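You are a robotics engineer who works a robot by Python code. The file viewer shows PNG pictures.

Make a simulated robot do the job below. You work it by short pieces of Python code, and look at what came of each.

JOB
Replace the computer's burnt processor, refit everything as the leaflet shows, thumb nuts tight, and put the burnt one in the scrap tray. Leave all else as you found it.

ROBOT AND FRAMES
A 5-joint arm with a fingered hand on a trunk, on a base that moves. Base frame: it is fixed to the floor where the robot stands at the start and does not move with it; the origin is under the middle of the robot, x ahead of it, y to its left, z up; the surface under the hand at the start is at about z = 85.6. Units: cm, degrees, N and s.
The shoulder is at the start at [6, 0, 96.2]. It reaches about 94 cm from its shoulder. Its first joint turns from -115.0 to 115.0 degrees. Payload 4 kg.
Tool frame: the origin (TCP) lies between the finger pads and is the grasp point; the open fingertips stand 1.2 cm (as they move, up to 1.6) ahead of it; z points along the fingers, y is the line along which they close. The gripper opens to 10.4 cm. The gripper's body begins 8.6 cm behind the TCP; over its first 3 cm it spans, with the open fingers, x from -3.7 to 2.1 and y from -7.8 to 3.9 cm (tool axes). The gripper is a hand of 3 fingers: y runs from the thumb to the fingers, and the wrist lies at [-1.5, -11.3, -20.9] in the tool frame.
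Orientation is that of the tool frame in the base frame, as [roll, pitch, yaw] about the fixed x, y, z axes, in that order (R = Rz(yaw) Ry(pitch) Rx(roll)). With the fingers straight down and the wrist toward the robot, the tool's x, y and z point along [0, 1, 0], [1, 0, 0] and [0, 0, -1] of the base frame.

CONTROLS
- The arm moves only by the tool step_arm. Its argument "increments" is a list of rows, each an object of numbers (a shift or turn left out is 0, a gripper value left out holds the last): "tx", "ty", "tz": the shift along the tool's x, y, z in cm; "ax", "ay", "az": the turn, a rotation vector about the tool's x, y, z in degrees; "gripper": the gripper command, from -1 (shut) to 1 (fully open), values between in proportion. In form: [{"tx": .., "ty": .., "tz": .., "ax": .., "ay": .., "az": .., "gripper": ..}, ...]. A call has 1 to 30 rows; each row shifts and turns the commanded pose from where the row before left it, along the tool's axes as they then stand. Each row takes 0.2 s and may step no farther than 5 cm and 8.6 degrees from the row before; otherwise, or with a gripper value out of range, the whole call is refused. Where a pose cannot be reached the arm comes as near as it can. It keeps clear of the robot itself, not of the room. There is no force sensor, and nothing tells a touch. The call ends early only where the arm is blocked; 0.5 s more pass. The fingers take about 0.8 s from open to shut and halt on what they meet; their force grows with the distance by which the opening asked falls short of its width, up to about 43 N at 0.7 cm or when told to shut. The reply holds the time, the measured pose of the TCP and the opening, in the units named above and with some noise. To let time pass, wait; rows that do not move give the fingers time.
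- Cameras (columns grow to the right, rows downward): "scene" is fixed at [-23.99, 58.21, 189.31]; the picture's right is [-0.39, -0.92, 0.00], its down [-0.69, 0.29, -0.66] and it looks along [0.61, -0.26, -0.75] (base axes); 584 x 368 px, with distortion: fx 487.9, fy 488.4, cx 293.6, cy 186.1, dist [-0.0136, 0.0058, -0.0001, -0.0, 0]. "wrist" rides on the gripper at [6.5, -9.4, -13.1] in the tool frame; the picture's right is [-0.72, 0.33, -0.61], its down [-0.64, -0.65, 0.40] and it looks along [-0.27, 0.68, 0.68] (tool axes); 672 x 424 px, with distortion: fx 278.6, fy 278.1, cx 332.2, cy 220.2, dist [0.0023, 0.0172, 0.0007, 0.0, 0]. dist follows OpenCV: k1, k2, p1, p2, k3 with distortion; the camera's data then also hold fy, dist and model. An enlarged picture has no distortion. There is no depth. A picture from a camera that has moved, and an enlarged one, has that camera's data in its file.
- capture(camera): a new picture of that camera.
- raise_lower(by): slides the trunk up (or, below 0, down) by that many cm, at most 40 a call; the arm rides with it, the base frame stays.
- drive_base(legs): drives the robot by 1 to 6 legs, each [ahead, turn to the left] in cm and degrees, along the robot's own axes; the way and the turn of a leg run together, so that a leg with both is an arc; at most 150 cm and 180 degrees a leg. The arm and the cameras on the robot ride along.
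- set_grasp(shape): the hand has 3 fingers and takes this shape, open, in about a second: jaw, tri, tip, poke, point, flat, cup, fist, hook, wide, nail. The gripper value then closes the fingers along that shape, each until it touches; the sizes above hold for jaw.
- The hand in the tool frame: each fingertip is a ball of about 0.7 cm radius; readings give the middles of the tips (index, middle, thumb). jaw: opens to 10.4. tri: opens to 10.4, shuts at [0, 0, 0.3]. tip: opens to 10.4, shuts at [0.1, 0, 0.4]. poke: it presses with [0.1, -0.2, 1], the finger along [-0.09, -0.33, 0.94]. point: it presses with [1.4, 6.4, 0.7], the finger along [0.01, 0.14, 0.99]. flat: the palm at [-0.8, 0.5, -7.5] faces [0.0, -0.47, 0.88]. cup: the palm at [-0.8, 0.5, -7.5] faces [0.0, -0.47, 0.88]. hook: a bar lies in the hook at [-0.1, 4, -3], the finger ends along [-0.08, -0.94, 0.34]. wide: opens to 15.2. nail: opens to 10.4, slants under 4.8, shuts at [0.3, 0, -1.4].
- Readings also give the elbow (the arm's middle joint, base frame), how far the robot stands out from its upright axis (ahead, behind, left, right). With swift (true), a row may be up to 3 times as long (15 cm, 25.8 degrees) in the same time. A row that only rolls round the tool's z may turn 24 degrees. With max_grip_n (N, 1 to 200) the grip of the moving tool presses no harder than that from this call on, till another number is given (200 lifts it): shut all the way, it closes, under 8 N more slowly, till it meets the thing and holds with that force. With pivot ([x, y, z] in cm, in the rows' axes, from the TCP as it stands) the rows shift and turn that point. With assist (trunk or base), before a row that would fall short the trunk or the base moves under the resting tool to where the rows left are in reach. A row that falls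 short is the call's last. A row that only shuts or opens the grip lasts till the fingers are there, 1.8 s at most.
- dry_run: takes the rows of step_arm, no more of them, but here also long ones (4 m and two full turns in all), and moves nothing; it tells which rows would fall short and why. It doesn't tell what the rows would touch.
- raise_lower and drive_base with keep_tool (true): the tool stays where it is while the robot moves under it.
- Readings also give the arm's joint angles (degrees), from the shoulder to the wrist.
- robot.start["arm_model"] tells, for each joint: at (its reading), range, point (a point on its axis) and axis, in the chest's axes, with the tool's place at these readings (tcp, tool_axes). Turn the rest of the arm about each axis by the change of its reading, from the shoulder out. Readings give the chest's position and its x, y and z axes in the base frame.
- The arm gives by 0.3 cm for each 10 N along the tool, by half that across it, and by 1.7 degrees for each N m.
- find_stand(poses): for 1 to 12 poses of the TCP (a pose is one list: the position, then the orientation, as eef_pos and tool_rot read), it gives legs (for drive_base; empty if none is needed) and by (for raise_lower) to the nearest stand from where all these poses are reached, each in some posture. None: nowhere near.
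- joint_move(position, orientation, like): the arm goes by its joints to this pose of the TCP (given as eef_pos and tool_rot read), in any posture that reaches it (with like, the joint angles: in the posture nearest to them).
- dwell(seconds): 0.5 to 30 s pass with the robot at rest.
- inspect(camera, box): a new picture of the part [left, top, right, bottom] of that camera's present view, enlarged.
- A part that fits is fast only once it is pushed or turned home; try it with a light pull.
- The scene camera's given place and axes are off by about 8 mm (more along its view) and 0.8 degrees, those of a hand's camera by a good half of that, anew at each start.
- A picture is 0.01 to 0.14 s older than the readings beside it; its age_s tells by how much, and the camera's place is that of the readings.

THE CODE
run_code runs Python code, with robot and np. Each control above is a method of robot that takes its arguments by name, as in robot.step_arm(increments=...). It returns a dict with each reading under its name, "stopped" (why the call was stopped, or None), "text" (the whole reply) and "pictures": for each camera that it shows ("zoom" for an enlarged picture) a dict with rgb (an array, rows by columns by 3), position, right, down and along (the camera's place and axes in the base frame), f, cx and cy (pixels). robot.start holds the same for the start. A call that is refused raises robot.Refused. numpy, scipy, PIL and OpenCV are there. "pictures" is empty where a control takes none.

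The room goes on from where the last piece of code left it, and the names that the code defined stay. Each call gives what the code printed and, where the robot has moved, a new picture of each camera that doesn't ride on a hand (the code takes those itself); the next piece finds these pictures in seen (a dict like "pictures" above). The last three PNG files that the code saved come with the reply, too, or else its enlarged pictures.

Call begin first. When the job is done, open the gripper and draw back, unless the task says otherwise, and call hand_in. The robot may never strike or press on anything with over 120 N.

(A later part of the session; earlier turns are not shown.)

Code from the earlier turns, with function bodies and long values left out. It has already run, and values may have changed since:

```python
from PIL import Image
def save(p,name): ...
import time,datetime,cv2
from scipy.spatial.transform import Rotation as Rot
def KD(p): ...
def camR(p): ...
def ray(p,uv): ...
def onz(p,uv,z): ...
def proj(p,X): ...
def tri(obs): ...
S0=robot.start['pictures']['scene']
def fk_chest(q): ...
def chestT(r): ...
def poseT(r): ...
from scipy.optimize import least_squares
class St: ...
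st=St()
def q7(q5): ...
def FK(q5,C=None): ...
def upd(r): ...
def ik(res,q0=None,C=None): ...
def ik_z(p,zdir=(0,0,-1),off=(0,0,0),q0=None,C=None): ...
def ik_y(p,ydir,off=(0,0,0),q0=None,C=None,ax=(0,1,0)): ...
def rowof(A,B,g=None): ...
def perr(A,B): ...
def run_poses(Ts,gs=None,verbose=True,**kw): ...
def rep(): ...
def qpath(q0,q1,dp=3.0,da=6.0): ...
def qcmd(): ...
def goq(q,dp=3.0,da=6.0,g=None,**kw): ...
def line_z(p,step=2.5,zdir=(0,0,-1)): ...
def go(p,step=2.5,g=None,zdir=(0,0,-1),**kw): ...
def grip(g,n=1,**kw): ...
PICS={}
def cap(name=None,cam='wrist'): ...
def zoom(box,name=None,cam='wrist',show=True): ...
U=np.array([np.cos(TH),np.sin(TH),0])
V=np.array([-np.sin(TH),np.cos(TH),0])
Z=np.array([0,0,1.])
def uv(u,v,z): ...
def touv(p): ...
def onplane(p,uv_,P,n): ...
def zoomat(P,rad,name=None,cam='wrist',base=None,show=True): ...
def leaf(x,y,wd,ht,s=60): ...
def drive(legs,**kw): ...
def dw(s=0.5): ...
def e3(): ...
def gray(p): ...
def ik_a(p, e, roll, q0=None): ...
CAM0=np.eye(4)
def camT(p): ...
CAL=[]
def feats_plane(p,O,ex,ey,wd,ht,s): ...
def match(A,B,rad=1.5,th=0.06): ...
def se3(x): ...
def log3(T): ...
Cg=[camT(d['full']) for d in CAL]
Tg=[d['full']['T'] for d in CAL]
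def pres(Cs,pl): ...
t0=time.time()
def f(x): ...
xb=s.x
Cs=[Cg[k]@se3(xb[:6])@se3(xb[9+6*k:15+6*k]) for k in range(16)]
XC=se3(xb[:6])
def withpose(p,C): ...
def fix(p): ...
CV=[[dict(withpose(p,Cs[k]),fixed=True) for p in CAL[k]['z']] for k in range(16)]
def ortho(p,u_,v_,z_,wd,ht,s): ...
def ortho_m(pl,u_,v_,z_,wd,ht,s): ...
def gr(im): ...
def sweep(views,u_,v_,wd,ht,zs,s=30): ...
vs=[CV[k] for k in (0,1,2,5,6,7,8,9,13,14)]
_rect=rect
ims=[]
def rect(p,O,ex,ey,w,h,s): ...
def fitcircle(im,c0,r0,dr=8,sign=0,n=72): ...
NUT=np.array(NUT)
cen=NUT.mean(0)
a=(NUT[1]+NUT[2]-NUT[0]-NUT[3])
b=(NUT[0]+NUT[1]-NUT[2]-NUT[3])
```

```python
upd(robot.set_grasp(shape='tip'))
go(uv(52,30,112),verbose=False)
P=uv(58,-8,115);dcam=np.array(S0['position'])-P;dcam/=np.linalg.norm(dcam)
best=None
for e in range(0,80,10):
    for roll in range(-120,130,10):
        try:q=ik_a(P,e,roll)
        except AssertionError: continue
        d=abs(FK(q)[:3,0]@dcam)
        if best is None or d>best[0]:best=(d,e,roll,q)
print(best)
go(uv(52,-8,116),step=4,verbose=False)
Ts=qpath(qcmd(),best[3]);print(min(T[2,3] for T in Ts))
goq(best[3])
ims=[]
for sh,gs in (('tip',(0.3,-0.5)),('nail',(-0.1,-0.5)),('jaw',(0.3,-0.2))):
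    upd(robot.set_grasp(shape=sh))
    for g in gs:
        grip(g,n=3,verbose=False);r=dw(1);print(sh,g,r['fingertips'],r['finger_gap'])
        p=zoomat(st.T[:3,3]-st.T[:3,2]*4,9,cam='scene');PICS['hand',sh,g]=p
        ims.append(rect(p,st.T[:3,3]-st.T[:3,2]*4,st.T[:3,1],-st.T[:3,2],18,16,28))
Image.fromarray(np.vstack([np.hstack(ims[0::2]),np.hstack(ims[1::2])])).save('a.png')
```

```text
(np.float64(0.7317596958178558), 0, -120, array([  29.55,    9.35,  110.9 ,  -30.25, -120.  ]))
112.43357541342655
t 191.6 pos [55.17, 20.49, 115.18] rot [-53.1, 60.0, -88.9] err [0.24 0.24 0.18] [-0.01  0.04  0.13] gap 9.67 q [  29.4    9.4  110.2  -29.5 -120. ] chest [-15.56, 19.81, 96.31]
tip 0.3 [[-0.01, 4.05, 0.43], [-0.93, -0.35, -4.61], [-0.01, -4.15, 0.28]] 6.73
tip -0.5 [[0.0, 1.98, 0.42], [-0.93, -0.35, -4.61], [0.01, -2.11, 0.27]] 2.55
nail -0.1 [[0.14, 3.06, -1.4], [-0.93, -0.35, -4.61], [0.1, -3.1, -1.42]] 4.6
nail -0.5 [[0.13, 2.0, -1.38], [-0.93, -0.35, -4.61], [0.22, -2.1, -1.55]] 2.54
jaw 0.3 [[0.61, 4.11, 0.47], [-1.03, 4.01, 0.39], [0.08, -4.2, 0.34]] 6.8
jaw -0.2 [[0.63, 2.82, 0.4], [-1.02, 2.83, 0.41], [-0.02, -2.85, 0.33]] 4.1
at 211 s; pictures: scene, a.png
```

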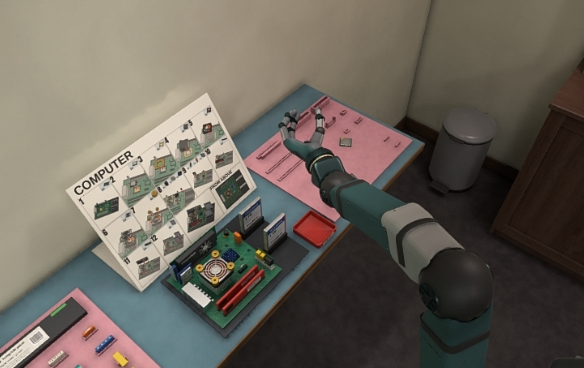

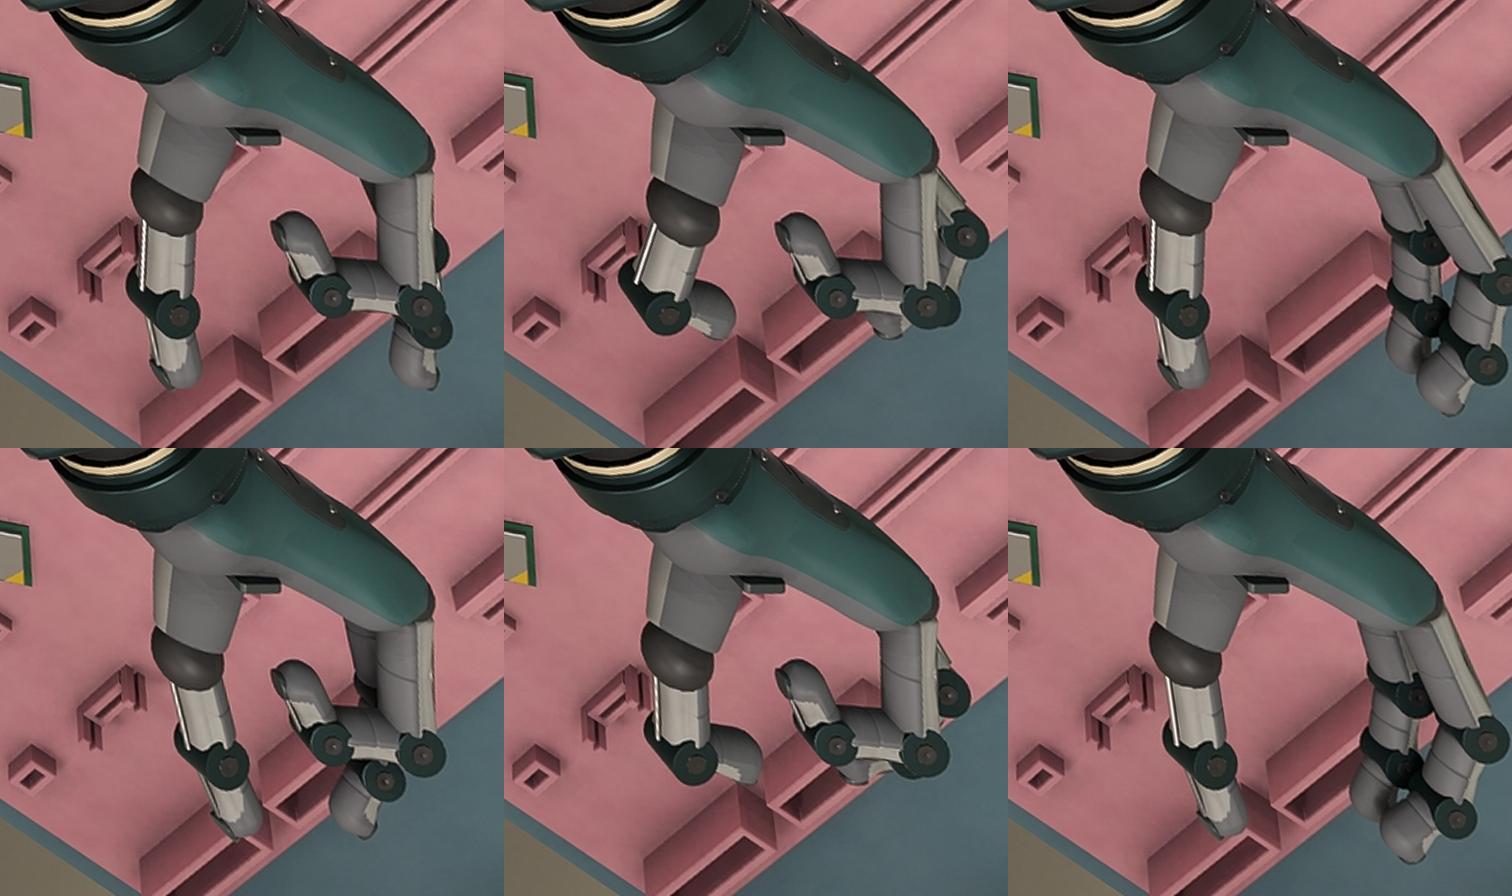

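```python
NOB=[]
for n_,X in enumerate(NUT):
    u_,v_,z_=touv(X)
    for k in (0,1,2,3,5,6,7,8,9,13,14):
        im=ortho_m(CV[k],u_,v_,z_,2.4,2.4,80)
        if (im.sum(2)==0).mean()>0.01: continue
        c,r,e=fitcircle(gr(im),(96,96),21,6,1)
        if e>1.0: continue
        P=uv(u_-(c[1]-96)/80,v_-(c[0]-96)/80,z_);cc=(P-Cs[k][:3,3])@Cs[k][:3,:3];NOB.append((n_,k,cc[:2]/cc[2]))
SQ=np.array([(-2.5,2.5),(2.5,2.5),(2.5,-2.5),(-2.5,-2.5)])
def nutsof(y):
    c,s_=np.cos(np.radians(y[3])),np.sin(np.radians(y[3]))
    return np.array([y[:3]+np.array([c*a-s_*b,s_*a+c*b,0]) for a,b in SQ])
def f(x):
    C_=[Cg[k]@se3(x[:6])@se3(x[9+6*k:15+6*k]) for k in range(16)];Nn=nutsof(x[105:]);o=[]
    for n_,k,m in NOB:
        cc=(Nn[n_]-C_[k][:3,3])@C_[k][:3,:3];o+=list((cc[:2]/cc[2]-m)*557/0.2)
    E=np.array([log3(np.linalg.inv(Tg[k]@CAM0@se3(x[:6]))@C_[k]) for k in range(16)])
    return np.r_[pres(C_,x[6:9])/0.4,o,(x[9:105].reshape(-1,6)/[.05,.05,.05,.06,.06,.06]).ravel(),((E-E.mean(0))/.09).ravel()]
s=least_squares(f,np.r_[xb,cen,27.1],loss='soft_l1',max_nfev=15)
xc=s.x;print(xc[:9],touv(xc[105:108]),xc[108]);cov=np.linalg.inv(s.jac.T@s.jac);print(np.sqrt(np.diag(cov))[:9],np.sqrt(np.diag(cov))[105:])
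XC=se3(xc[:6]);Cs=[Cg[k]@XC@se3(xc[9+6*k:15+6*k]) for k in range(16)]
CV=[[dict(withpose(p,Cs[k]),fixed=True) for p in CAL[k]['z']] for k in range(16)]
E=np.array([log3(np.linalg.inv(Tg[k])@Cg[k]@np.linalg.inv(CAM0)) for k in range(16)]);print(E.mean(0),E.std(0))
CAM0=CAM0@np.eye(4);CAM1=se3(E.mean(0))@CAM0;CAMX=CAM1@XC;print(CAMX)
TH=np.radians(xc[108]); U=np.array([np.cos(TH),np.sin(TH),0]);V=np.array([-np.sin(TH),np.cos(TH),0])
B0=xc[105:108].copy();ZN=B0[2];B0[2]=0
def uv(u,v,z): return B0+U*u+V*v+Z*z
def touv(p): p=np.array(p)-B0; return np.array([p@U,p@V,p@Z]).T
def duv(p): p=np.array(p); return np.array([p@U,p@V,p@Z]).T
print('shoulder',touv((st.C@[6,0,0,1])[:3]),'ZN',ZN)
q,e=ik_z(uv(0,0,95),q0=np.array([0,10,100,30,0.]));T=FK(q);print(q,e,duv(T[:3,1]))
vs=[CV[k] for k in (0,1,2,5,6,7,8,9,13,14)]
print('grille',sweep(vs,0,0,3,3,np.arange(91.5,92.5,.025)))
print('chips',sweep(vs,4.5,-6.5,3,5,np.arange(86,88,.05)))
Image.fromarray(np.hstack([ortho_m(CV[k],0,0,92.05,16,16,45) for k in (5,14)])).save('a.png')
```

```text
[-0.13 -0.04 -0.59 -0.37 -0.68  0.18 -0.    0.02  0.92] [57.21 26.6  93.3 ] 27.07058620779005
[0.04 0.03 0.07 0.04 0.03 0.06 0.   0.   0.06] [0.04 0.03 0.06 0.07]
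[ 0.04  0.   -0.04  0.03  0.02  0.03] [0.08 0.08 0.06 0.06 0.06 0.11]
[[ -0.72  -0.64  -0.26   6.74]
 [  0.33  -0.66   0.68  -9.73]
 [ -0.6    0.4    0.69 -13.54]
 [  0.     0.     0.     1.  ]]
shoulder [-55.56  -2.55  96.31] ZN 93.30313105905931
[  2.47  12.41 104.52  26.06  -0.01] 5.6701310313655995e-11 [ 1.    0.02 -0.  ]
grille (92.0, 0.81)
chips (87.0, 0.44)
at 211 s; pictures: a.png
```

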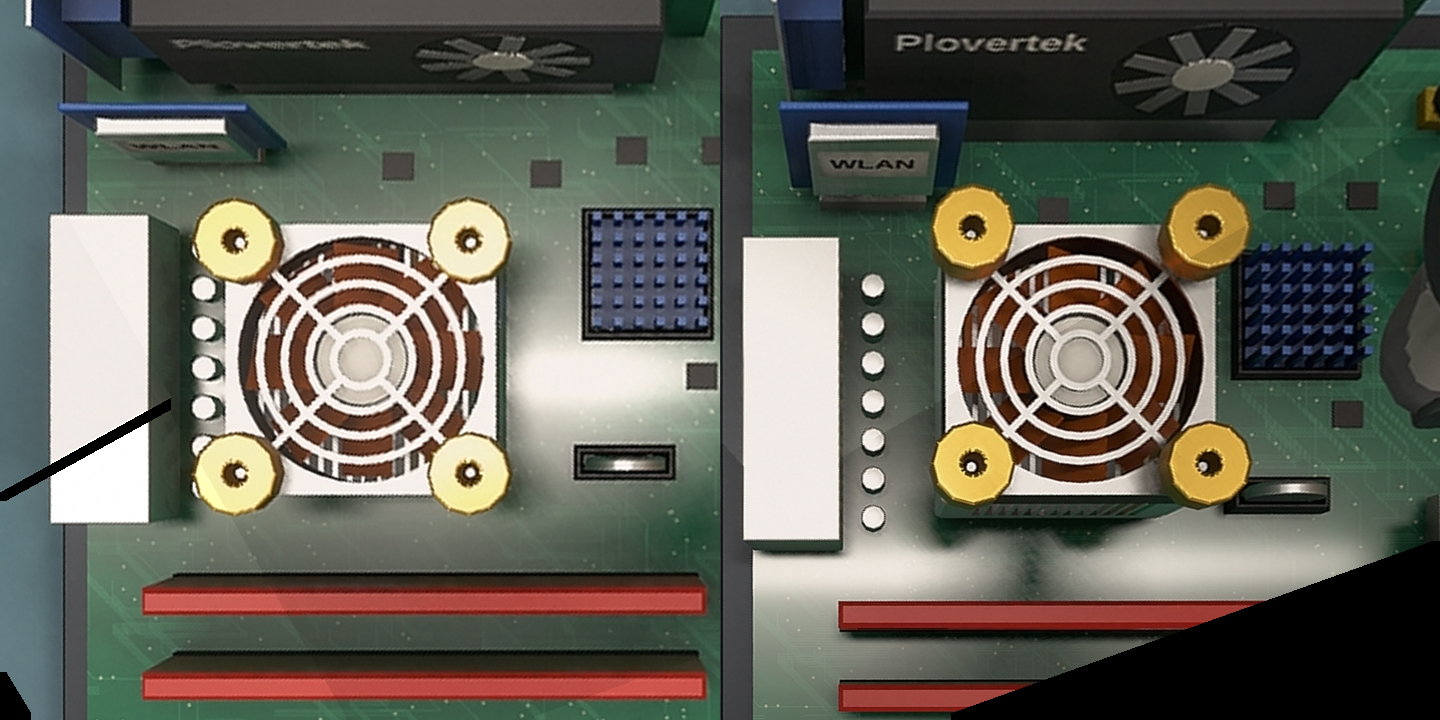

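```python
L=[l for l in st.log if l[0]>34]
def fitD(L):
    def f(x):
        D=se3(x);return np.concatenate([np.r_[perr(D@l[1],l[2])[0]/.1,perr(D@l[1],l[2])[1]/.1] for l in L])
    s=least_squares(f,np.zeros(6),loss='soft_l1');return s.x,s.fun.reshape(-1,6)*.1
x,e=fitD(L);print(x,e.std(0))
for l,ee in list(zip(L,e))[::4]:print(l[0],ee)
print(robot.dry_run(increments=[{'tx':0}])['text'])
print([ (st.Tc@np.r_[t,1])[:3] for t in st.r['fingertips']],[ (se3(x)@st.Tc@np.r_[t,1])[:3] for t in st.r['fingertips']],[ (st.T@np.r_[t,1])[:3] for t in st.r['fingertips']])
q,_=ik_z(uv(-5,-20,114),q0=np.array([0,10,100,30,0.]))
Ts=qpath(qcmd(),q);print(min(T[2,3] for T in Ts));goq(q)
drive([[0,11]])
q,e=ik_z(uv(0,0,95),q0=np.array([0,10,100,30,0.]));T=FK(q);print(q,e,np.degrees(duv(T[:3,1])[1]))
```

```text
[ 0.2  -0.07  0.12 -0.07 -0.05  0.14] [0.16 0.09 0.09 0.14 0.08 0.08]
35.7 [ 0.03 -0.11 -0.06  0.02  0.13  0.04]
37.7 [-0.11 -0.03 -0.01  0.02  0.13 -0.02]
39.0 [ 0.03  0.01 -0.1   0.07  0.05 -0.02]
40.7 [-0.04  0.05  0.01 -0.02 -0.    0.03]
42.5 [-0.02  0.02 -0.11 -0.02 -0.    0.04]
44.0 [ 0.1  -0.01 -0.1  -0.02 -0.    0.04]
45.7 [ 0.02  0.02  0.04 -0.11 -0.05  0.04]
47.6 [ 0.05 -0.04 -0.06 -0.11 -0.05  0.04]
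53.7 [-0.02 -0.   -0.02 -0.02 -0.    0.04]
59.4 [-0.06 -0.12  0.1  -0.02 -0.    0.04]
67.2 [ 0.17  0.   -0.05 -0.11 -0.05  0.04]
78.7 [ 0.09  0.02  0.11 -0.11 -0.05  0.04]
88.2 [ 0.13 -0.01  0.06 -0.11 -0.05  0.04]
92.1 [-0.06 -0.18  0.1  -0.11 -0.05  0.03]
95.5 [ 0.26  0.18  0.05 -0.02 -0.    0.03]
99.0 [ 0.06  0.02 -0.18 -0.11 -0.05  0.03]
102.3 [ 0.04 -0.03 -0.14 -0.11 -0.05  0.03]
113.0 [ 0.13  0.01  0.23  0.07 -0.13 -0.15]
127.8 [ 0.08 -0.1  -0.01 -0.04 -0.15  0.23]
140.2 [ 0.06 -0.3   0.1  -0.17  0.02  0.02]
148.7 [-0.07  0.09  0.12  0.21  0.   -0.15]
154.9 [-0.32 -0.01 -0.    0.27 -0.05 -0.11]
163.4 [-0.32 -0.01 -0.    0.27 -0.05 -0.11]
169.2 [-0.32 -0.01 -0.    0.27 -0.05 -0.11]
181.5 [ 0.09  0.09 -0.02  0.16  0.1  -0.13]
197.3 [ 0.22  0.04  0.    0.16  0.18 -0.04]
209.7 [ 0.22  0.04  0.    0.16  0.18 -0.04]
every row is in reach
fingertips at the last pose, as now bent (base frame): [[56.9, 21.9, 113.6], [56.9, 22.8, 115.1], [53.6, 18.3, 116.4]]
[array([ 56.92,  21.71, 113.45]), array([ 56.92,  22.54, 114.87]), array([ 53.52,  18.09, 116.25])] [array([ 56.98,  21.92, 113.59]), array([ 56.98,  22.74, 115.01]), array([ 53.59,  18.29, 116.39])] [array([ 57.19,  21.96, 113.59]), array([ 57.19,  22.78, 115.02]), array([ 53.81,  18.33, 116.39])]
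111.24686958016129
t 215.5 pos [42.61, 30.59, 114.28] rot [-179.7, 0.0, 96.4] err [0.02 0.26 0.28] [-0.03  0.3  -0.02] gap 4.1 q [24.1  5.9 81.  56.4  0.2] chest [-15.54, 19.82, 96.31]
None [-15.41, 20.24, 42.4] chest uv [-61.55  -2.92  96.31] shoulder uv [-55.76  -1.34  96.31] head 42.26019956295252
[ 15.35  12.65 104.2   26.14  -0.01] 1.4210854715202004e-14 -0.15288568535229213
at 217 s; pictures: scene
```

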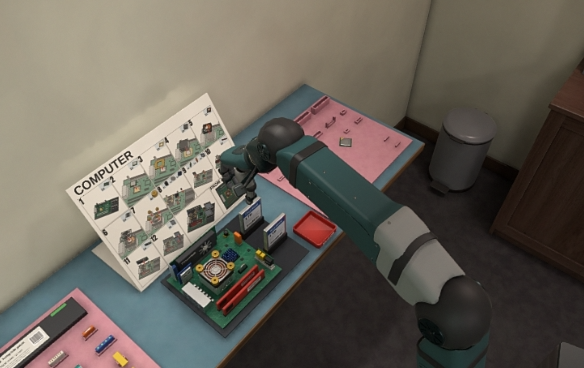

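```python
import re,ast
def sync(verbose=False):
    offs=[(0,0,0),(150.03,0.05,0.02),(0.07,150.02,0.08),(0.05,0.03,150.05),(-150.06,.08,.04),(.02,-150.07,.06)]
    A=[];Bp=[];ft=np.array(st.r['fingertips'])
    for o in offs:
        t=robot.dry_run(increments=[dict(tx=o[0],ty=o[1],tz=o[2])])['text']
        P=np.array(ast.literal_eval(t[t.index('[['):t.index(']]')+2]));A.append(ft+o);Bp.append(P)
    A=np.vstack(A);Bp=np.vstack(Bp)
    R,_=Rot.align_vectors(Bp-Bp.mean(0),A-A.mean(0));T=np.eye(4);T[:3,:3]=R.as_matrix();T[:3,3]=Bp.mean(0)-R.apply(A.mean(0))
    if verbose:print('sync',*perr(st.Tc,T),np.abs(A@T[:3,:3].T+T[:3,3]-Bp).max())
    st.Tc=T
t0=time.time();sync(True);print(time.time()-t0)
def rep():
    dp,dr=perr(st.Tc,st.T); r=st.r
    print('t',r['time'],'uvz',touv(st.T[:3,3]),'err',duv(dp),duv(dr),'gap',r['finger_gap'],'q',st.q)
def G(gap): return float(np.clip(gap/5.2-1,-1,1))
upd(robot.set_grasp(shape='tip'))
go(uv(-2.5,2.5,103),step=4,g=G(3.4))
go(uv(-2.5,2.5,96),step=2);dw(.5)
sync(True)
print(st.r['fingertips'])
def mark(p,pts,col=(255,0,255),im=None,r=4):
    im=np.asarray(p['rgb']).astype(np.uint8).copy() if im is None else im
    for x,y in proj(p,pts): cv2.drawMarker(im,(int(round(x)),int(round(y))),col,cv2.MARKER_CROSS,2*r+1,1)
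    return im
def tips(T=None):
    T=st.T if T is None else T
    return np.array([(T@np.r_[t,1])[:3] for t in st.r['fingertips']])
NUTS=[uv(a,b,ZN) for a,b in SQ]
p=fix(zoom([230,215,400,375]))
Image.fromarray(mark(p,tips(),(0,255,255),mark(p,NUTS))).save('a.png')
for n in NUTS[:2]:print(touv(n))
Image.fromarray(ortho(p,0,0,ZN,10,10,60)).save('b.png')
```

```text
Traceback (most recent call last):
  File "code25", line 12, in <module>
    t0=time.time();sync(True);print(time.time()-t0)
                   ~~~~^^^^^^
  File "code25", line 6, in sync
    t=robot.dry_run(increments=[dict(tx=o[0],ty=o[1],tz=o[2])])['text']
      ~~~~~~~~~~~~~^^^^^^^^^^^^^^^^^^^^^^^^^^^^^^^^^^^^^^^^^^^^
Refused: 150.03 is not a number from -150 to 150
at 217 s; pictures: scene
```

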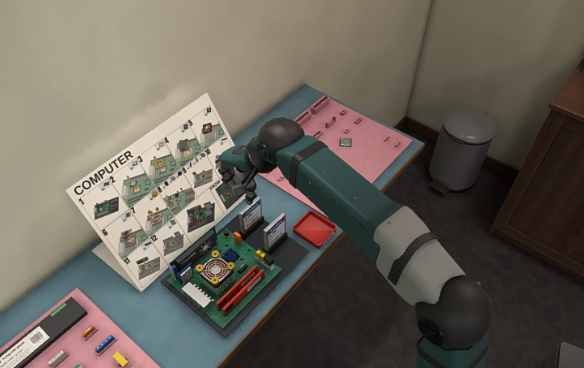

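```python
def sync(verbose=False):
    offs=[(0,0,0),(140.03,0.05,0.02),(0.07,140.02,0.08),(0.05,0.03,-140.05),(-140.06,.08,.04)]
    A=[];Bp=[];ft=np.array(st.r['fingertips'])
    for o in offs:
        t=robot.dry_run(increments=[dict(tx=o[0],ty=o[1],tz=o[2])])['text']
        P=np.array(ast.literal_eval(t[t.index('[['):t.index(']]')+2]));A.append(ft+o);Bp.append(P)
    A=np.vstack(A);Bp=np.vstack(Bp)
    R,_=Rot.align_vectors(Bp-Bp.mean(0),A-A.mean(0));T=np.eye(4);T[:3,:3]=R.as_matrix();T[:3,3]=Bp.mean(0)-R.apply(A.mean(0))
    if verbose:print('sync',*perr(st.Tc,T),np.abs(A@T[:3,:3].T+T[:3,3]-Bp).max())
    st.Tc=T
t0=time.time();sync(True);print(time.time()-t0)
def rep():
    dp,dr=perr(st.Tc,st.T); r=st.r
    print('t',r['time'],'uvz',touv(st.T[:3,3]),'err',duv(dp),duv(dr),'gap',r['finger_gap'],'q',st.q)
def G(gap): return float(np.clip(gap/5.2-1,-1,1))
upd(robot.set_grasp(shape='tip'))
go(uv(-2.5,2.5,103),step=4,g=G(3.4))
go(uv(-2.5,2.5,96),step=2);dw(.5)
sync(True)
print(st.r['fingertips'])
def mark(p,pts,col=(255,0,255),im=None,r=4):
    im=np.asarray(p['rgb']).astype(np.uint8).copy() if im is None else im
    for x,y in proj(p,pts): cv2.drawMarker(im,(int(round(x)),int(round(y))),col,cv2.MARKER_CROSS,2*r+1,1)
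    return im
def tips(T=None):
    T=st.T if T is None else T
    return np.array([(T@np.r_[t,1])[:3] for t in st.r['fingertips']])
NUTS=[uv(a,b,ZN) for a,b in SQ]
p=fix(zoom([230,215,400,375]))
Image.fromarray(mark(p,tips(),(0,255,255),mark(p,NUTS))).save('a.png')
Image.fromarray(ortho(p,0,0,ZN,10,10,60)).save('b.png')
```

```text
sync [-0.06 -0.09  0.01] [-0.17 -0.01 -0.01] 0.10763622129549333
3.0103464126586914
t 219.3 uvz [ -2.28   2.34 102.76] err [ 0.22 -0.16 -0.24] [-0.09 -0.3  -0.09] gap 3.24 q [ 12.9   5.3 100.3  37.2  -0.1]
t 220.5 uvz [-2.49  2.57 96.05] err [0.01 0.07 0.05] [ 0.02 -0.4  -0.07] gap 3.58 q [ 12.8   8.1 108.3  26.3   0. ]
sync [-0.01  0.03 -0.  ] [-0.01  0.01 -0.  ] 0.09559581286453067
[[-0.04, 2.38, 0.39], [-0.84, -0.41, -4.75], [-0.01, -2.52, 0.33]]
at 221 s; pictures: scene, a.png, b.png
```

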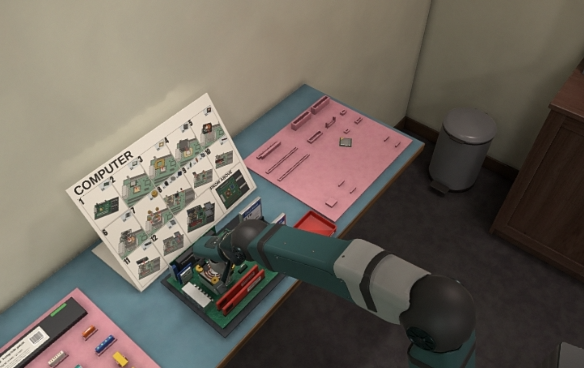

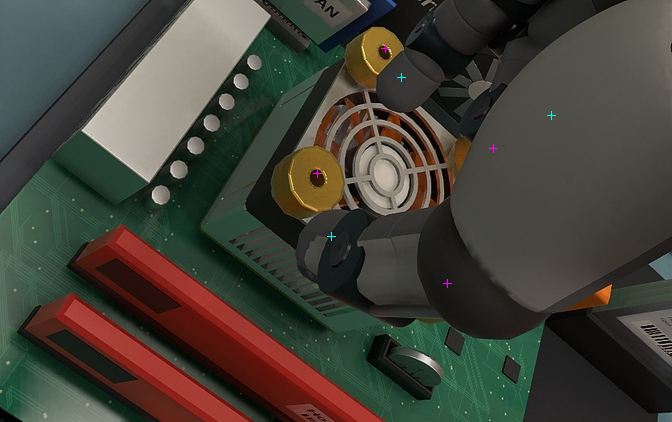

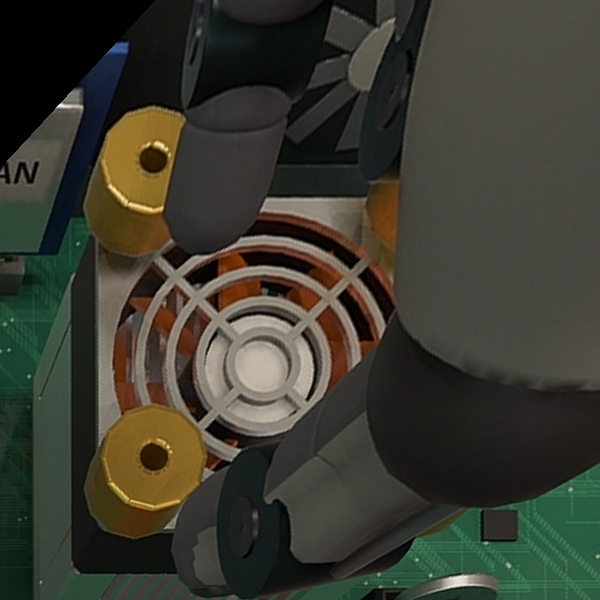

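```python
OFF=np.array([0.0,-0.05,0.35])
def azdir(a): return U*np.cos(np.radians(a))+V*np.sin(np.radians(a))
def phi0(P):
    q,e=ik_z(P,off=OFF,q0=np.array([10,10,100,30,0.]));d=duv(FK(q)[:3,1]);return np.degrees(np.arctan2(d[1],d[0]))
def pinch_path(P0,P1,ps0,ps1,da=4.0,dp=1.0):
    n=max(1,int(np.ceil(abs(ps1-ps0)/da)),int(np.ceil(np.linalg.norm(P1-P0)/dp)));q=qcmd();Ts=[]
    for k in range(1,n+1):
        P=P0+(P1-P0)*k/n;q,e=ik_y(P,azdir(phi0(P)+ps0+(ps1-ps0)*k/n),OFF,q0=q);assert e<.02,(e,q);Ts.append(FK(q))
    return Ts
def pmove(P,psi,g=None,da=4.0,dp=1.0,**kw):
    P0=(st.Tc@np.r_[OFF,1])[:3];d=duv(st.Tc[:3,1]);ps0=np.degrees(np.arctan2(d[1],d[0]))-phi0(P0)
    Ts=pinch_path(P0,np.array(P,float),ps0,psi,da,dp)
    return run_poses(Ts,[g]+[None]*(len(Ts)-1),**kw)
def npt(i,z): return uv(SQ[i][0]-0.05,SQ[i][1]-0.03,z)
for psi in (-35,-30,30,35):
    q,e=ik_y(npt(0,93),azdir(phi0(npt(0,93))+psi),OFF);T=FK(q);print(psi,q,e,duv(T[:3,2]))
pmove(npt(0,93.0),0);print(touv(tips()))
def look(P=None,rad=3.2):
    P=(st.T@np.r_[OFF,1])[:3] if P is None else P
    base=withpose(dict(PICS['w5']),st.T@CAMX)
    return fix(zoomat(P,rad,base=base))
def mont(ims,name='a.png',cols=2,sc=1.0):
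    ims=[np.asarray(i['rgb']).astype(np.uint8) if isinstance(i,dict) else i for i in ims]
    H=max(i.shape[0] for i in ims);W=max(i.shape[1] for i in ims)
    ims=[np.pad(i,((0,H-i.shape[0]),(0,W-i.shape[1]),(0,0))) for i in ims]
    while len(ims)%cols: ims.append(np.zeros_like(ims[0]))
    m=np.vstack([np.hstack(ims[i:i+cols]) for i in range(0,len(ims),cols)])
    if sc!=1: m=cv2.resize(m,None,fx=sc,fy=sc,interpolation=cv2.INTER_AREA)
    Image.fromarray(m).save(name)
a=look()
pmove(npt(0,93.0),-30);print(touv(tips()))
b=look()
mont([a,b])
```

```text
-35 [ 14.96   5.8  122.04   6.51  42.54] 9.992007221626409e-15 [ 0.26  0.41 -0.88]
-30 [ 14.72   6.68 119.06  11.32  35.9 ] 1.7311340016437653e-11 [ 0.18  0.35 -0.92]
30 [ 10.01   7.93 115.16  14.24 -35.14] 1.4495071809506044e-12 [ 0.21 -0.33 -0.92]
35 [  9.55   7.01 117.56  10.28 -41.44] 1.6653345369377348e-14 [ 0.29 -0.37 -0.88]
t 222.1 uvz [-2.47  2.4  93.47] err [ 0.03 -0.07  0.12] [ 0.01 -0.3  -0.05] gap 3.58 q [ 12.8   9.7 110.6  22.4   0. ]
[[-0.09  2.46 93.09]
 [-2.87  1.54 98.22]
 [-4.98  2.28 93.13]]
t 224.2 uvz [-2.56  2.27 93.44] err [ 0.01 -0.06  0.12] [-0.08 -0.06 -0.1 ] gap 3.58 q [ 14.8   6.5 119.1  11.3  35.9]
[[-0.39  1.27 93.07]
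 [-4.16  0.1  97.46]
 [-4.73  3.54 93.13]]
at 224 s; pictures: scene, a.png
```

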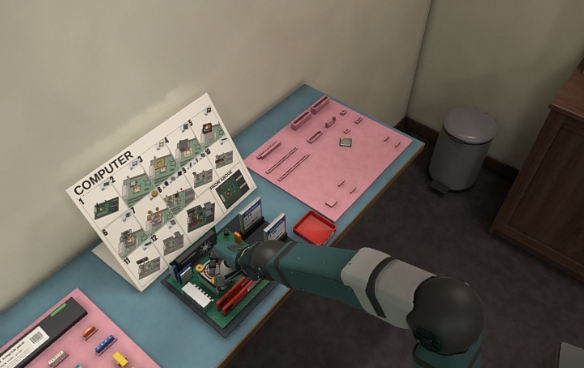

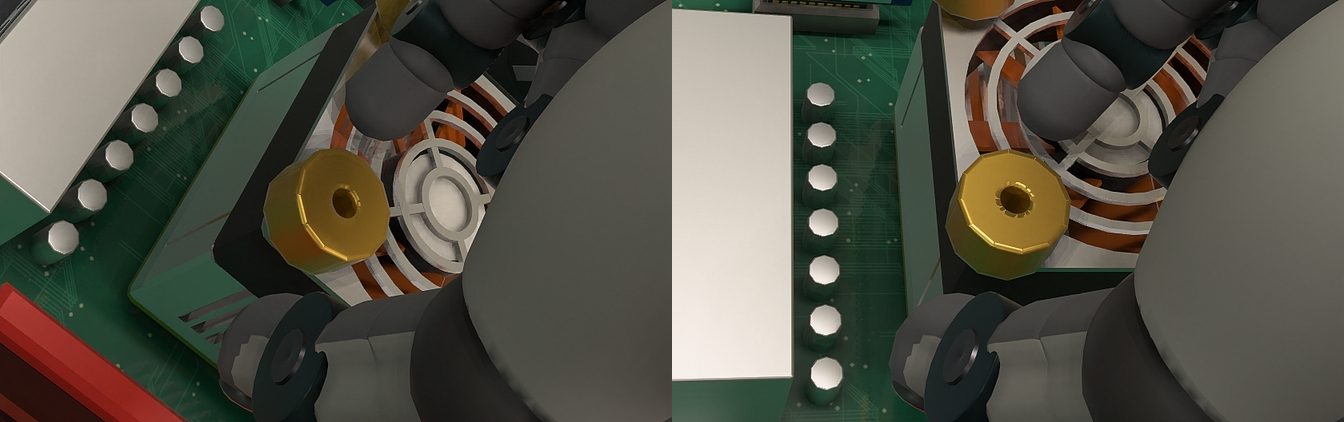

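```python
pmove(npt(0,92.9),-30,verbose=False)
r=grip(-1,max_grip_n=20);print(r['fingertips'],touv(tips()))
ims=[look()]
for psi in (-20,-10,10):
    r=pmove(npt(0,92.9),psi,da=2.5);print(r['fingertips']);ims.append(look())
mont(ims)
mont([ortho(p,-2.5,2.5,ZN,4,4,90) for p in ims],'b.png',4)
```

```text
t 226.3 uvz [-2.56  2.47 93.29] err [0.01 0.14 0.07] [-0.08 -0.06 -0.  ] gap 0.82 q [ 14.8   6.6 119.1  11.3  35.8]
[[0.13, 1.19, 0.47], [-0.84, -0.41, -4.75], [0.01, -1.26, 0.3]] [[-1.36  2.19 92.91]
 [-4.16  0.3  97.31]
 [-3.61  3.16 93.02]]
t 228.0 uvz [-2.4   2.25 93.27] err [ 0.13 -0.12  0.03] [ 0.17 -0.05 -0.37] gap 0.63 q [ 14.3   8.2 114.7  17.7  23.7]
[[0.14, 0.87, 0.41], [-0.73, -0.21, -5.84], [0.01, -1.0, 0.23]]
t 229.5 uvz [-2.42  2.23 93.27] err [ 0.09 -0.19  0.02] [-0.05 -0.19 -0.11] gap 0.63 q [ 13.6   9.2 112.2  20.8  11.5]
[[0.08, 0.88, 0.39], [-0.73, -0.21, -5.84], [0.07, -0.94, 0.2]]
t 231.6 uvz [-2.11  2.41 93.32] err [ 0.4  -0.11  0.07] [-0.2  -0.14 -0.12] gap 0.52 q [ 12.1  10.  110.2  21.9 -11.6]
[[-0.01, 0.58, 0.29], [-0.73, -0.21, -5.84], [-0.78, 0.04, -0.36]]
at 232 s; pictures: scene, a.png, b.png
```

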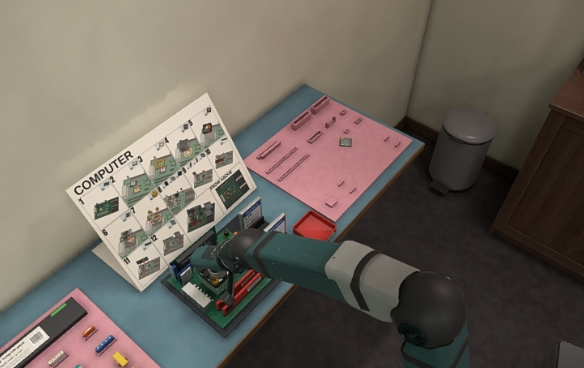

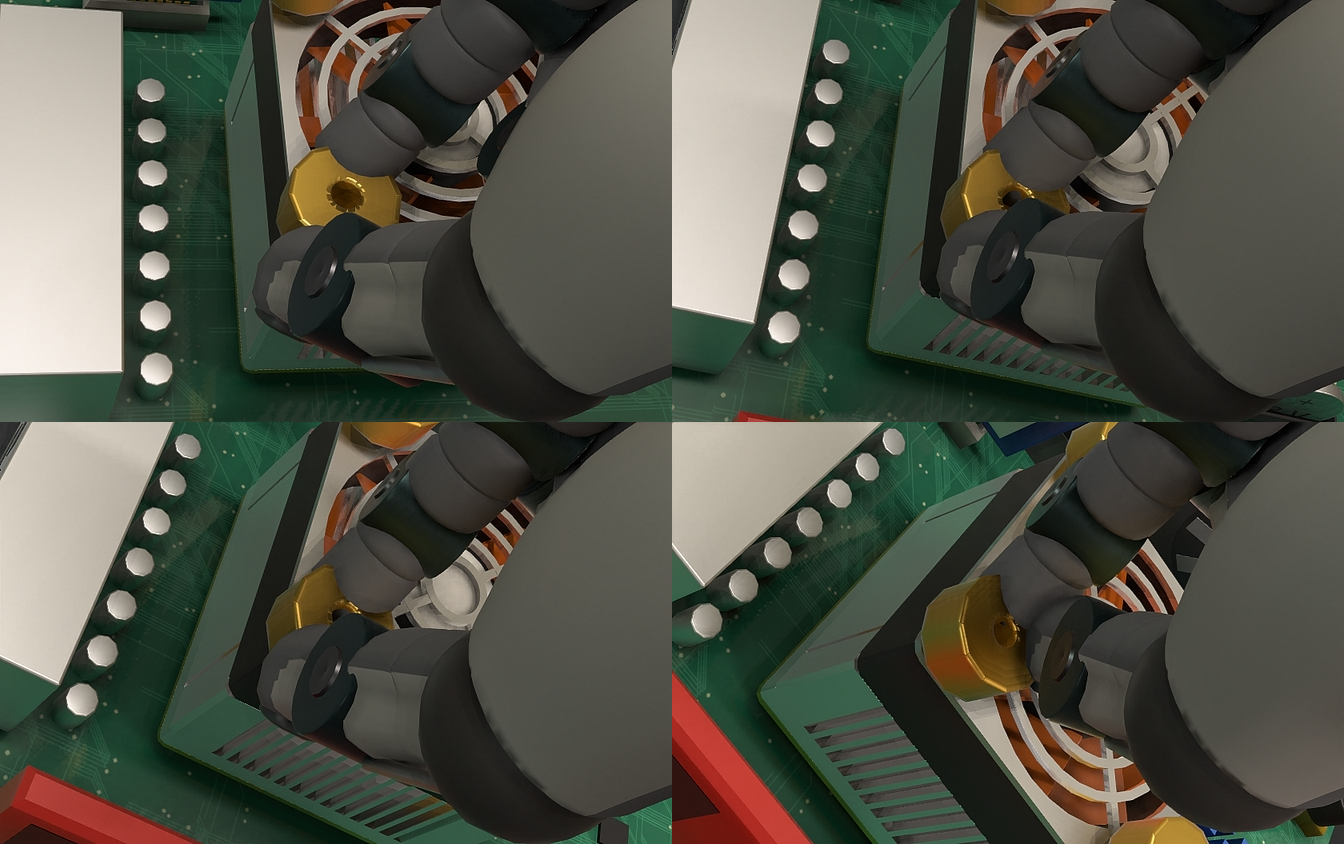

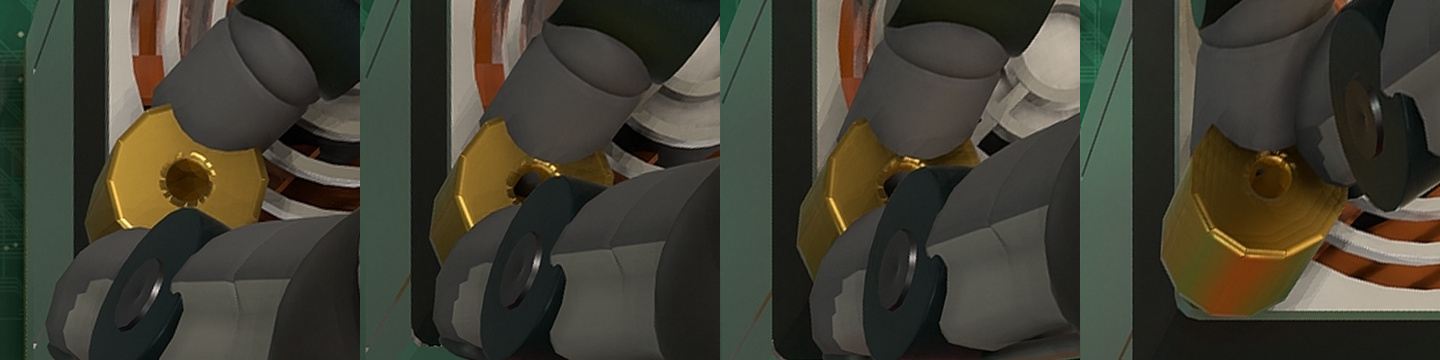

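```python
r=grip(G(3.4),n=3);print(r['fingertips'])
pmove(npt(0,93.0),0);a=look();print(st.r['fingertips'])
pmove(npt(0,93.0),-30);b=look()
mont([a,b]);mont([ortho(p,-2.5,2.5,ZN,4,4,90) for p in (a,b)]+[ortho_m(CV[k],-2.5,2.5,ZN,4,4,90) for k in (14,15)],'b.png',4)
```

```text
t 232.9 uvz [-2.55  2.41 93.32] err [-0.04 -0.11  0.07] [-0.02 -0.   -0.14] gap 3.64 q [ 12.1   9.9 110.5  22.1 -11.5]
[[-0.03, 2.57, 0.44], [-0.9, -0.43, -4.65], [0.03, -2.45, 0.36]]
t 233.9 uvz [-2.68  2.57 93.44] err [-0.18  0.09  0.09] [ 0.1   0.   -0.36] gap 3.64 q [ 12.8   9.7 110.7  22.8   0.2]
[[-0.03, 2.57, 0.44], [-0.9, -0.43, -4.65], [0.03, -2.45, 0.36]]
t 235.8 uvz [-2.56  2.38 93.44] err [0.01 0.05 0.12] [ 0.01 -0.11 -0.01] gap 3.64 q [ 14.8   6.5 119.   11.4  36. ]
at 236 s; pictures: scene, a.png, b.png
```

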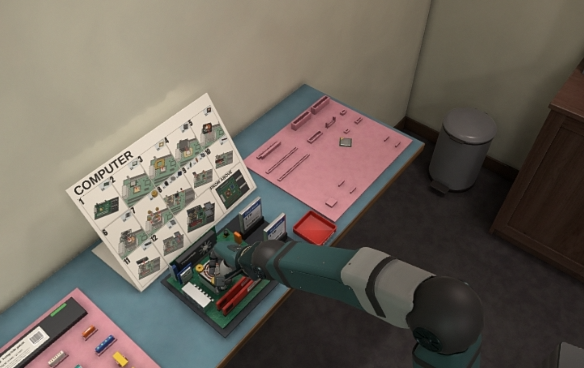

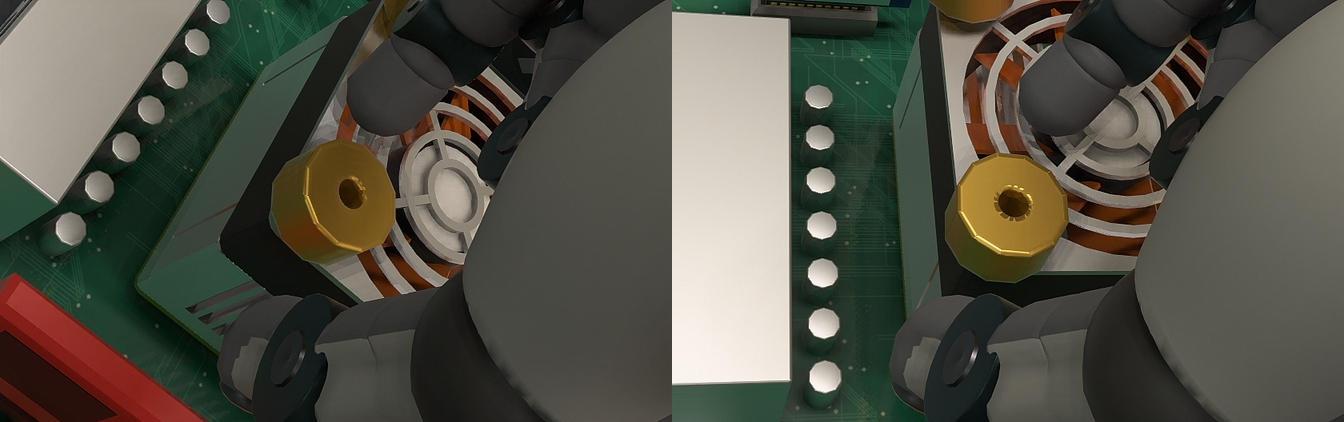

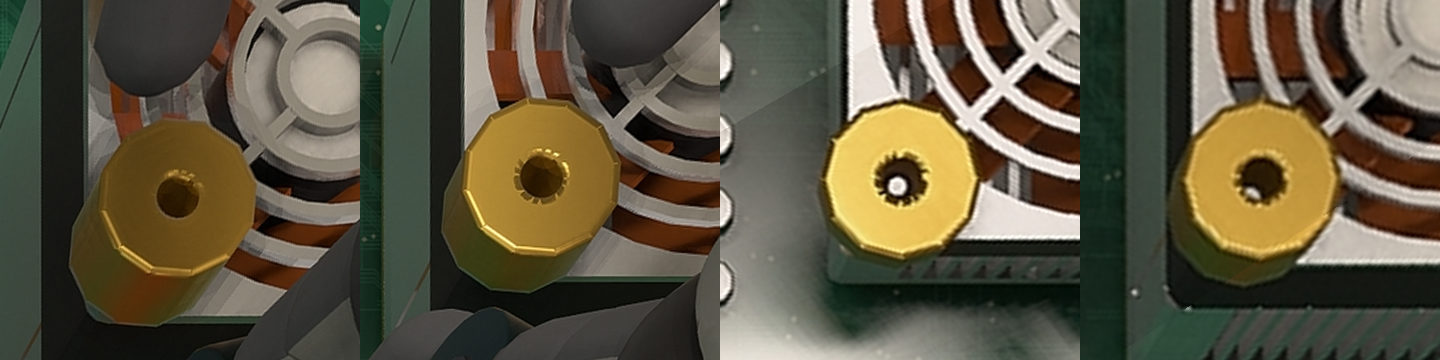

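```python
def fitnut(p,u_,v_,z_,s=100,R0=0.87,search=0.3):
    im=ortho(p,u_,v_,z_,3.2,3.2,s);W=im.shape[0]
    f=cv2.GaussianBlur(im.astype(np.float32),(0,0),1.2)
    gx=cv2.Sobel(f,cv2.CV_32F,1,0)/8;gy=cv2.Sobel(f,cv2.CV_32F,0,1)/8
    gold=(f[...,0]+f[...,1])/2-f[...,2]
    from scipy.ndimage import map_coordinates as mc
    Y=gold+0.5*f[...,1];Yx=cv2.Sobel(Y,cv2.CV_32F,1,0)/8;Yy=cv2.Sobel(Y,cv2.CV_32F,0,1)/8
    ts=np.linspace(-.42,.42,8)*2*np.tan(np.pi/12)
    def pts(x):
        a=np.radians(x[3]+15+30*np.arange(12));n=np.c_[np.cos(a),-np.sin(a)];t=np.c_[np.sin(a),np.cos(a)]
        ap=x[2]*np.cos(np.pi/12);P=x[:2]+ap*(n[:,None]+ts[None,:,None]*t[:,None]);return P.reshape(-1,2),np.repeat(n,len(ts),0)
    def score(x):
        P,n=pts(x);d=-(mc(Yx,P[:,::-1].T,order=1)*n[:,0]+mc(Yy,P[:,::-1].T,order=1)*n[:,1])
        a=np.linspace(0,2*np.pi,32,endpoint=False);n2=np.c_[np.cos(a),np.sin(a)];P2=x[:2]+n2*x[2]*0.265
        d2=(mc(Yx,P2[:,::-1].T,order=1)*n2[:,0]+mc(Yy,P2[:,::-1].T,order=1)*n2[:,1])
        return np.mean(np.sqrt(np.maximum(d,0)+.05))+0.4*np.mean(np.sqrt(np.maximum(d2,0)+.05))
    yy,xx=np.mgrid[:W,:W]
    K=np.zeros((2*int(.8*s)+1,)*2,np.float32);c=K.shape[0]//2;rr=np.hypot(*(np.mgrid[:K.shape[0],:K.shape[0]]-c))/s
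    K[(rr>.3)&(rr<.45)]=1/((rr>.3)&(rr<.45)).sum();K[rr<.2]=-1/(rr<.2).sum()
    Rm=cv2.filter2D(Y,-1,K);Rm[np.hypot(xx-W/2,yy-W/2)>search*s*1.5]=-1e9;cy,cx=np.unravel_index(Rm.argmax(),Rm.shape)
    from scipy.optimize import minimize
    c0=[(score(np.array([cx+dx,cy+dy,R0*s,ph])),cx+dx,cy+dy,ph) for ph in range(0,30,5) for dx in (-4,-2,0,2,4) for dy in (-4,-2,0,2,4)]
    c0.sort(reverse=True);best=None
    for _,a,b,ph in c0[:3]:
        x0=np.array([a,b,R0*s,ph],float)
        r=minimize(lambda x:-score(x),x0,method='Nelder-Mead',options=dict(initial_simplex=np.vstack([x0,x0+np.diag([2,2,2,4.])]),xatol=.05,fatol=1e-4))
        if best is None or r.fun<best.fun:best=r
    x=best.x;o=im.copy()
    a=np.radians(x[3]+30*np.arange(12))
    for P in x[:2]+x[2]*np.c_[np.cos(a),-np.sin(a)]: cv2.circle(o,tuple(int(round(k)) for k in P),2,(255,0,255),-1)
    cv2.drawMarker(o,(int(round(x[0])),int(round(x[1]))),(0,255,255),cv2.MARKER_CROSS,9,1)
    return dict(u=u_-(x[1]-W/2)/s,v=v_-(x[0]-W/2)/s,R=x[2]/s,ph=x[3]%30,score=-best.fun,im=o)
def fs(d): return 'u %.2f v %.2f R %.3f ph %.1f sc %.2f'%(d['u'],d['v'],d['R'],d['ph'],d['score'])
F=[fitnut(p,-2.5,2.5,ZN) for p in (a,b,CV[14][3],CV[15][3])]
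for d in F:print(fs(d))
pmove(npt(0,92.8),-30,verbose=False)
r=grip(-1,max_grip_n=5);print(r['fingertips'],touv(tips()));ims=[look()]
r=dw(1);print(r['fingertips'],r['finger_gap'])
r=pmove(npt(0,92.8),-20,da=2.5);print(r['fingertips']);ims.append(look())
mont(ims)
mont([d['im'] for d in F]+[ortho(p,-2.5,2.5,ZN,3.2,3.2,100) for p in ims],'b.png',3)
```

```text
u -2.69 v 2.53 R 0.895 ph 9.8 sc 4.22
u -2.47 v 2.49 R 0.888 ph 12.0 sc 4.60
u -2.76 v 2.85 R 0.870 ph 25.0 sc 0.31
u -2.48 v 2.49 R 0.842 ph 0.2 sc 5.19
t 238.0 uvz [-2.54  2.22 93.43] err [ 0.03 -0.1   0.31] [-0.03 -0.19 -0.04] gap 0.2 q [ 14.9   6.5 119.2  11.3  35.8]
[[0.05, 1.1, 0.51], [-0.9, -0.43, -4.65], [0.0, -1.2, 0.35]] [[-1.44  1.93 92.99]
 [-4.17  0.05 97.33]
 [-3.53  2.9  93.11]]
[[0.05, 0.91, 0.49], [-0.87, -0.28, -5.5], [0.1, -1.24, 0.31]] 0.13
t 240.5 uvz [-2.5   2.27 93.31] err [ 0.03 -0.1   0.17] [-0.3   0.1  -0.03] gap 0.1 q [ 14.5   8.3 114.6  17.8  23.1]
[[0.05, 0.91, 0.49], [-0.91, -0.19, -5.69], [0.19, -1.06, 0.32]]
at 241 s; pictures: scene, a.png, b.png
```

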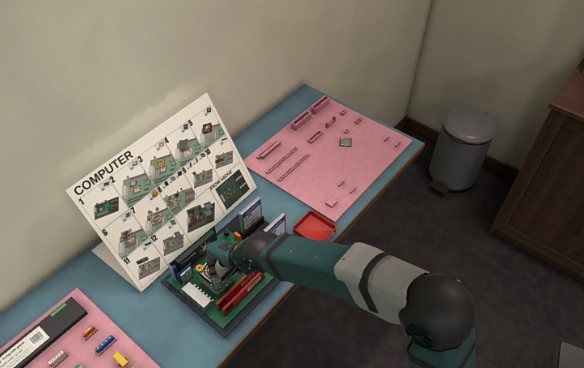

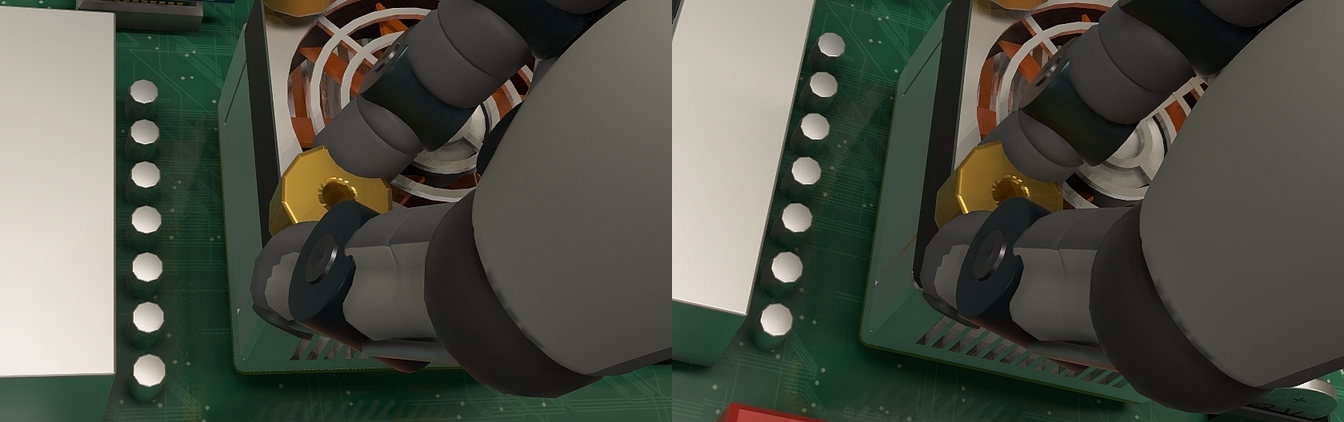

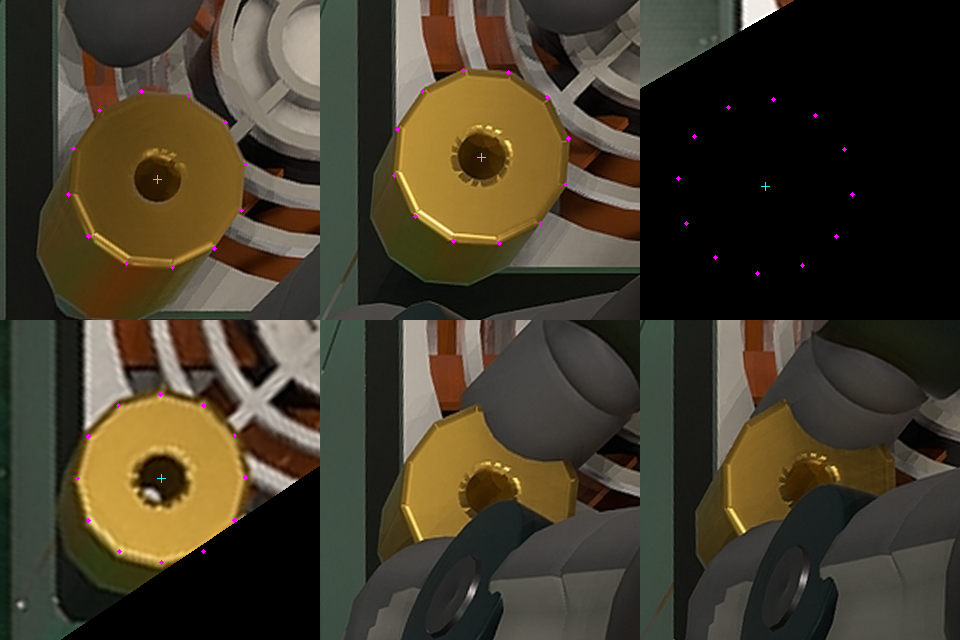

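```python
grip(G(3.2),n=3,verbose=False)
pmove(npt(0,92.75),-10);a=look();d=fitnut(a,-2.5,2.5,ZN);print(fs(d))
ims=[a]
for gap in (2.4,2.0,1.65,1.3,0.95,0.6):
    grip(G(gap),n=2,verbose=False,max_grip_n=5);r=dw(1);ft=np.array(r['fingertips']);print(gap,r['finger_gap'],ft[0],ft[2],round(np.linalg.norm(ft[0]-ft[2])-1.4,2),ft[1],touv(st.T[:3,3]))
    ims.append(look())
grip(G(3.2),n=3,verbose=False)
ims.append(look());d=fitnut(ims[-1],-2.5,2.5,ZN);print(fs(d))
mont([np.asarray(i['rgb'])[30:380,170:520] for i in ims],cols=4)
```

```text
t 243.0 uvz [-2.62  2.34 93.22] err [-0.11 -0.08  0.12] [ 0.02 -0.4  -0.13] gap 3.39 q [ 13.7   9.3 112.4  20.5  11.6]
u -2.47 v 2.47 R 0.906 ph 18.5 sc 4.69
2.4 2.32 [-0.01  1.89  0.38] [-0.05 -1.99  0.3 ] 2.48 [-0.92 -0.38 -4.69] [-2.64  2.22 93.15]
2.0 2.01 [0.12 1.7  0.39] [ 0.03 -1.84  0.28] 2.14 [-0.89 -0.28 -4.76] [-2.64  2.23 93.13]
1.65 1.71 [0.05 1.39 0.41] [ 0.06 -1.47  0.21] 1.47 [-0.88 -0.35 -5.02] [-2.61  2.21 93.14]
1.3 1.26 [0.12 1.29 0.45] [ 0.   -1.31  0.29] 1.21 [-0.81 -0.25 -4.77] [-2.59  2.26 93.19]
0.95 1.39 [0.13 1.19 0.38] [ 0.1  -1.11  0.28] 0.9 [-0.84 -0.33 -5.72] [-2.59  2.54 93.22]
0.6 1.39 [0.13 1.19 0.38] [ 0.1  -1.11  0.28] 0.9 [-0.84 -0.33 -5.72] [-2.6   2.53 93.23]
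u -2.50 v 2.43 R 0.903 ph 3.9 sc 4.54
at 258 s; pictures: scene, a.png
```

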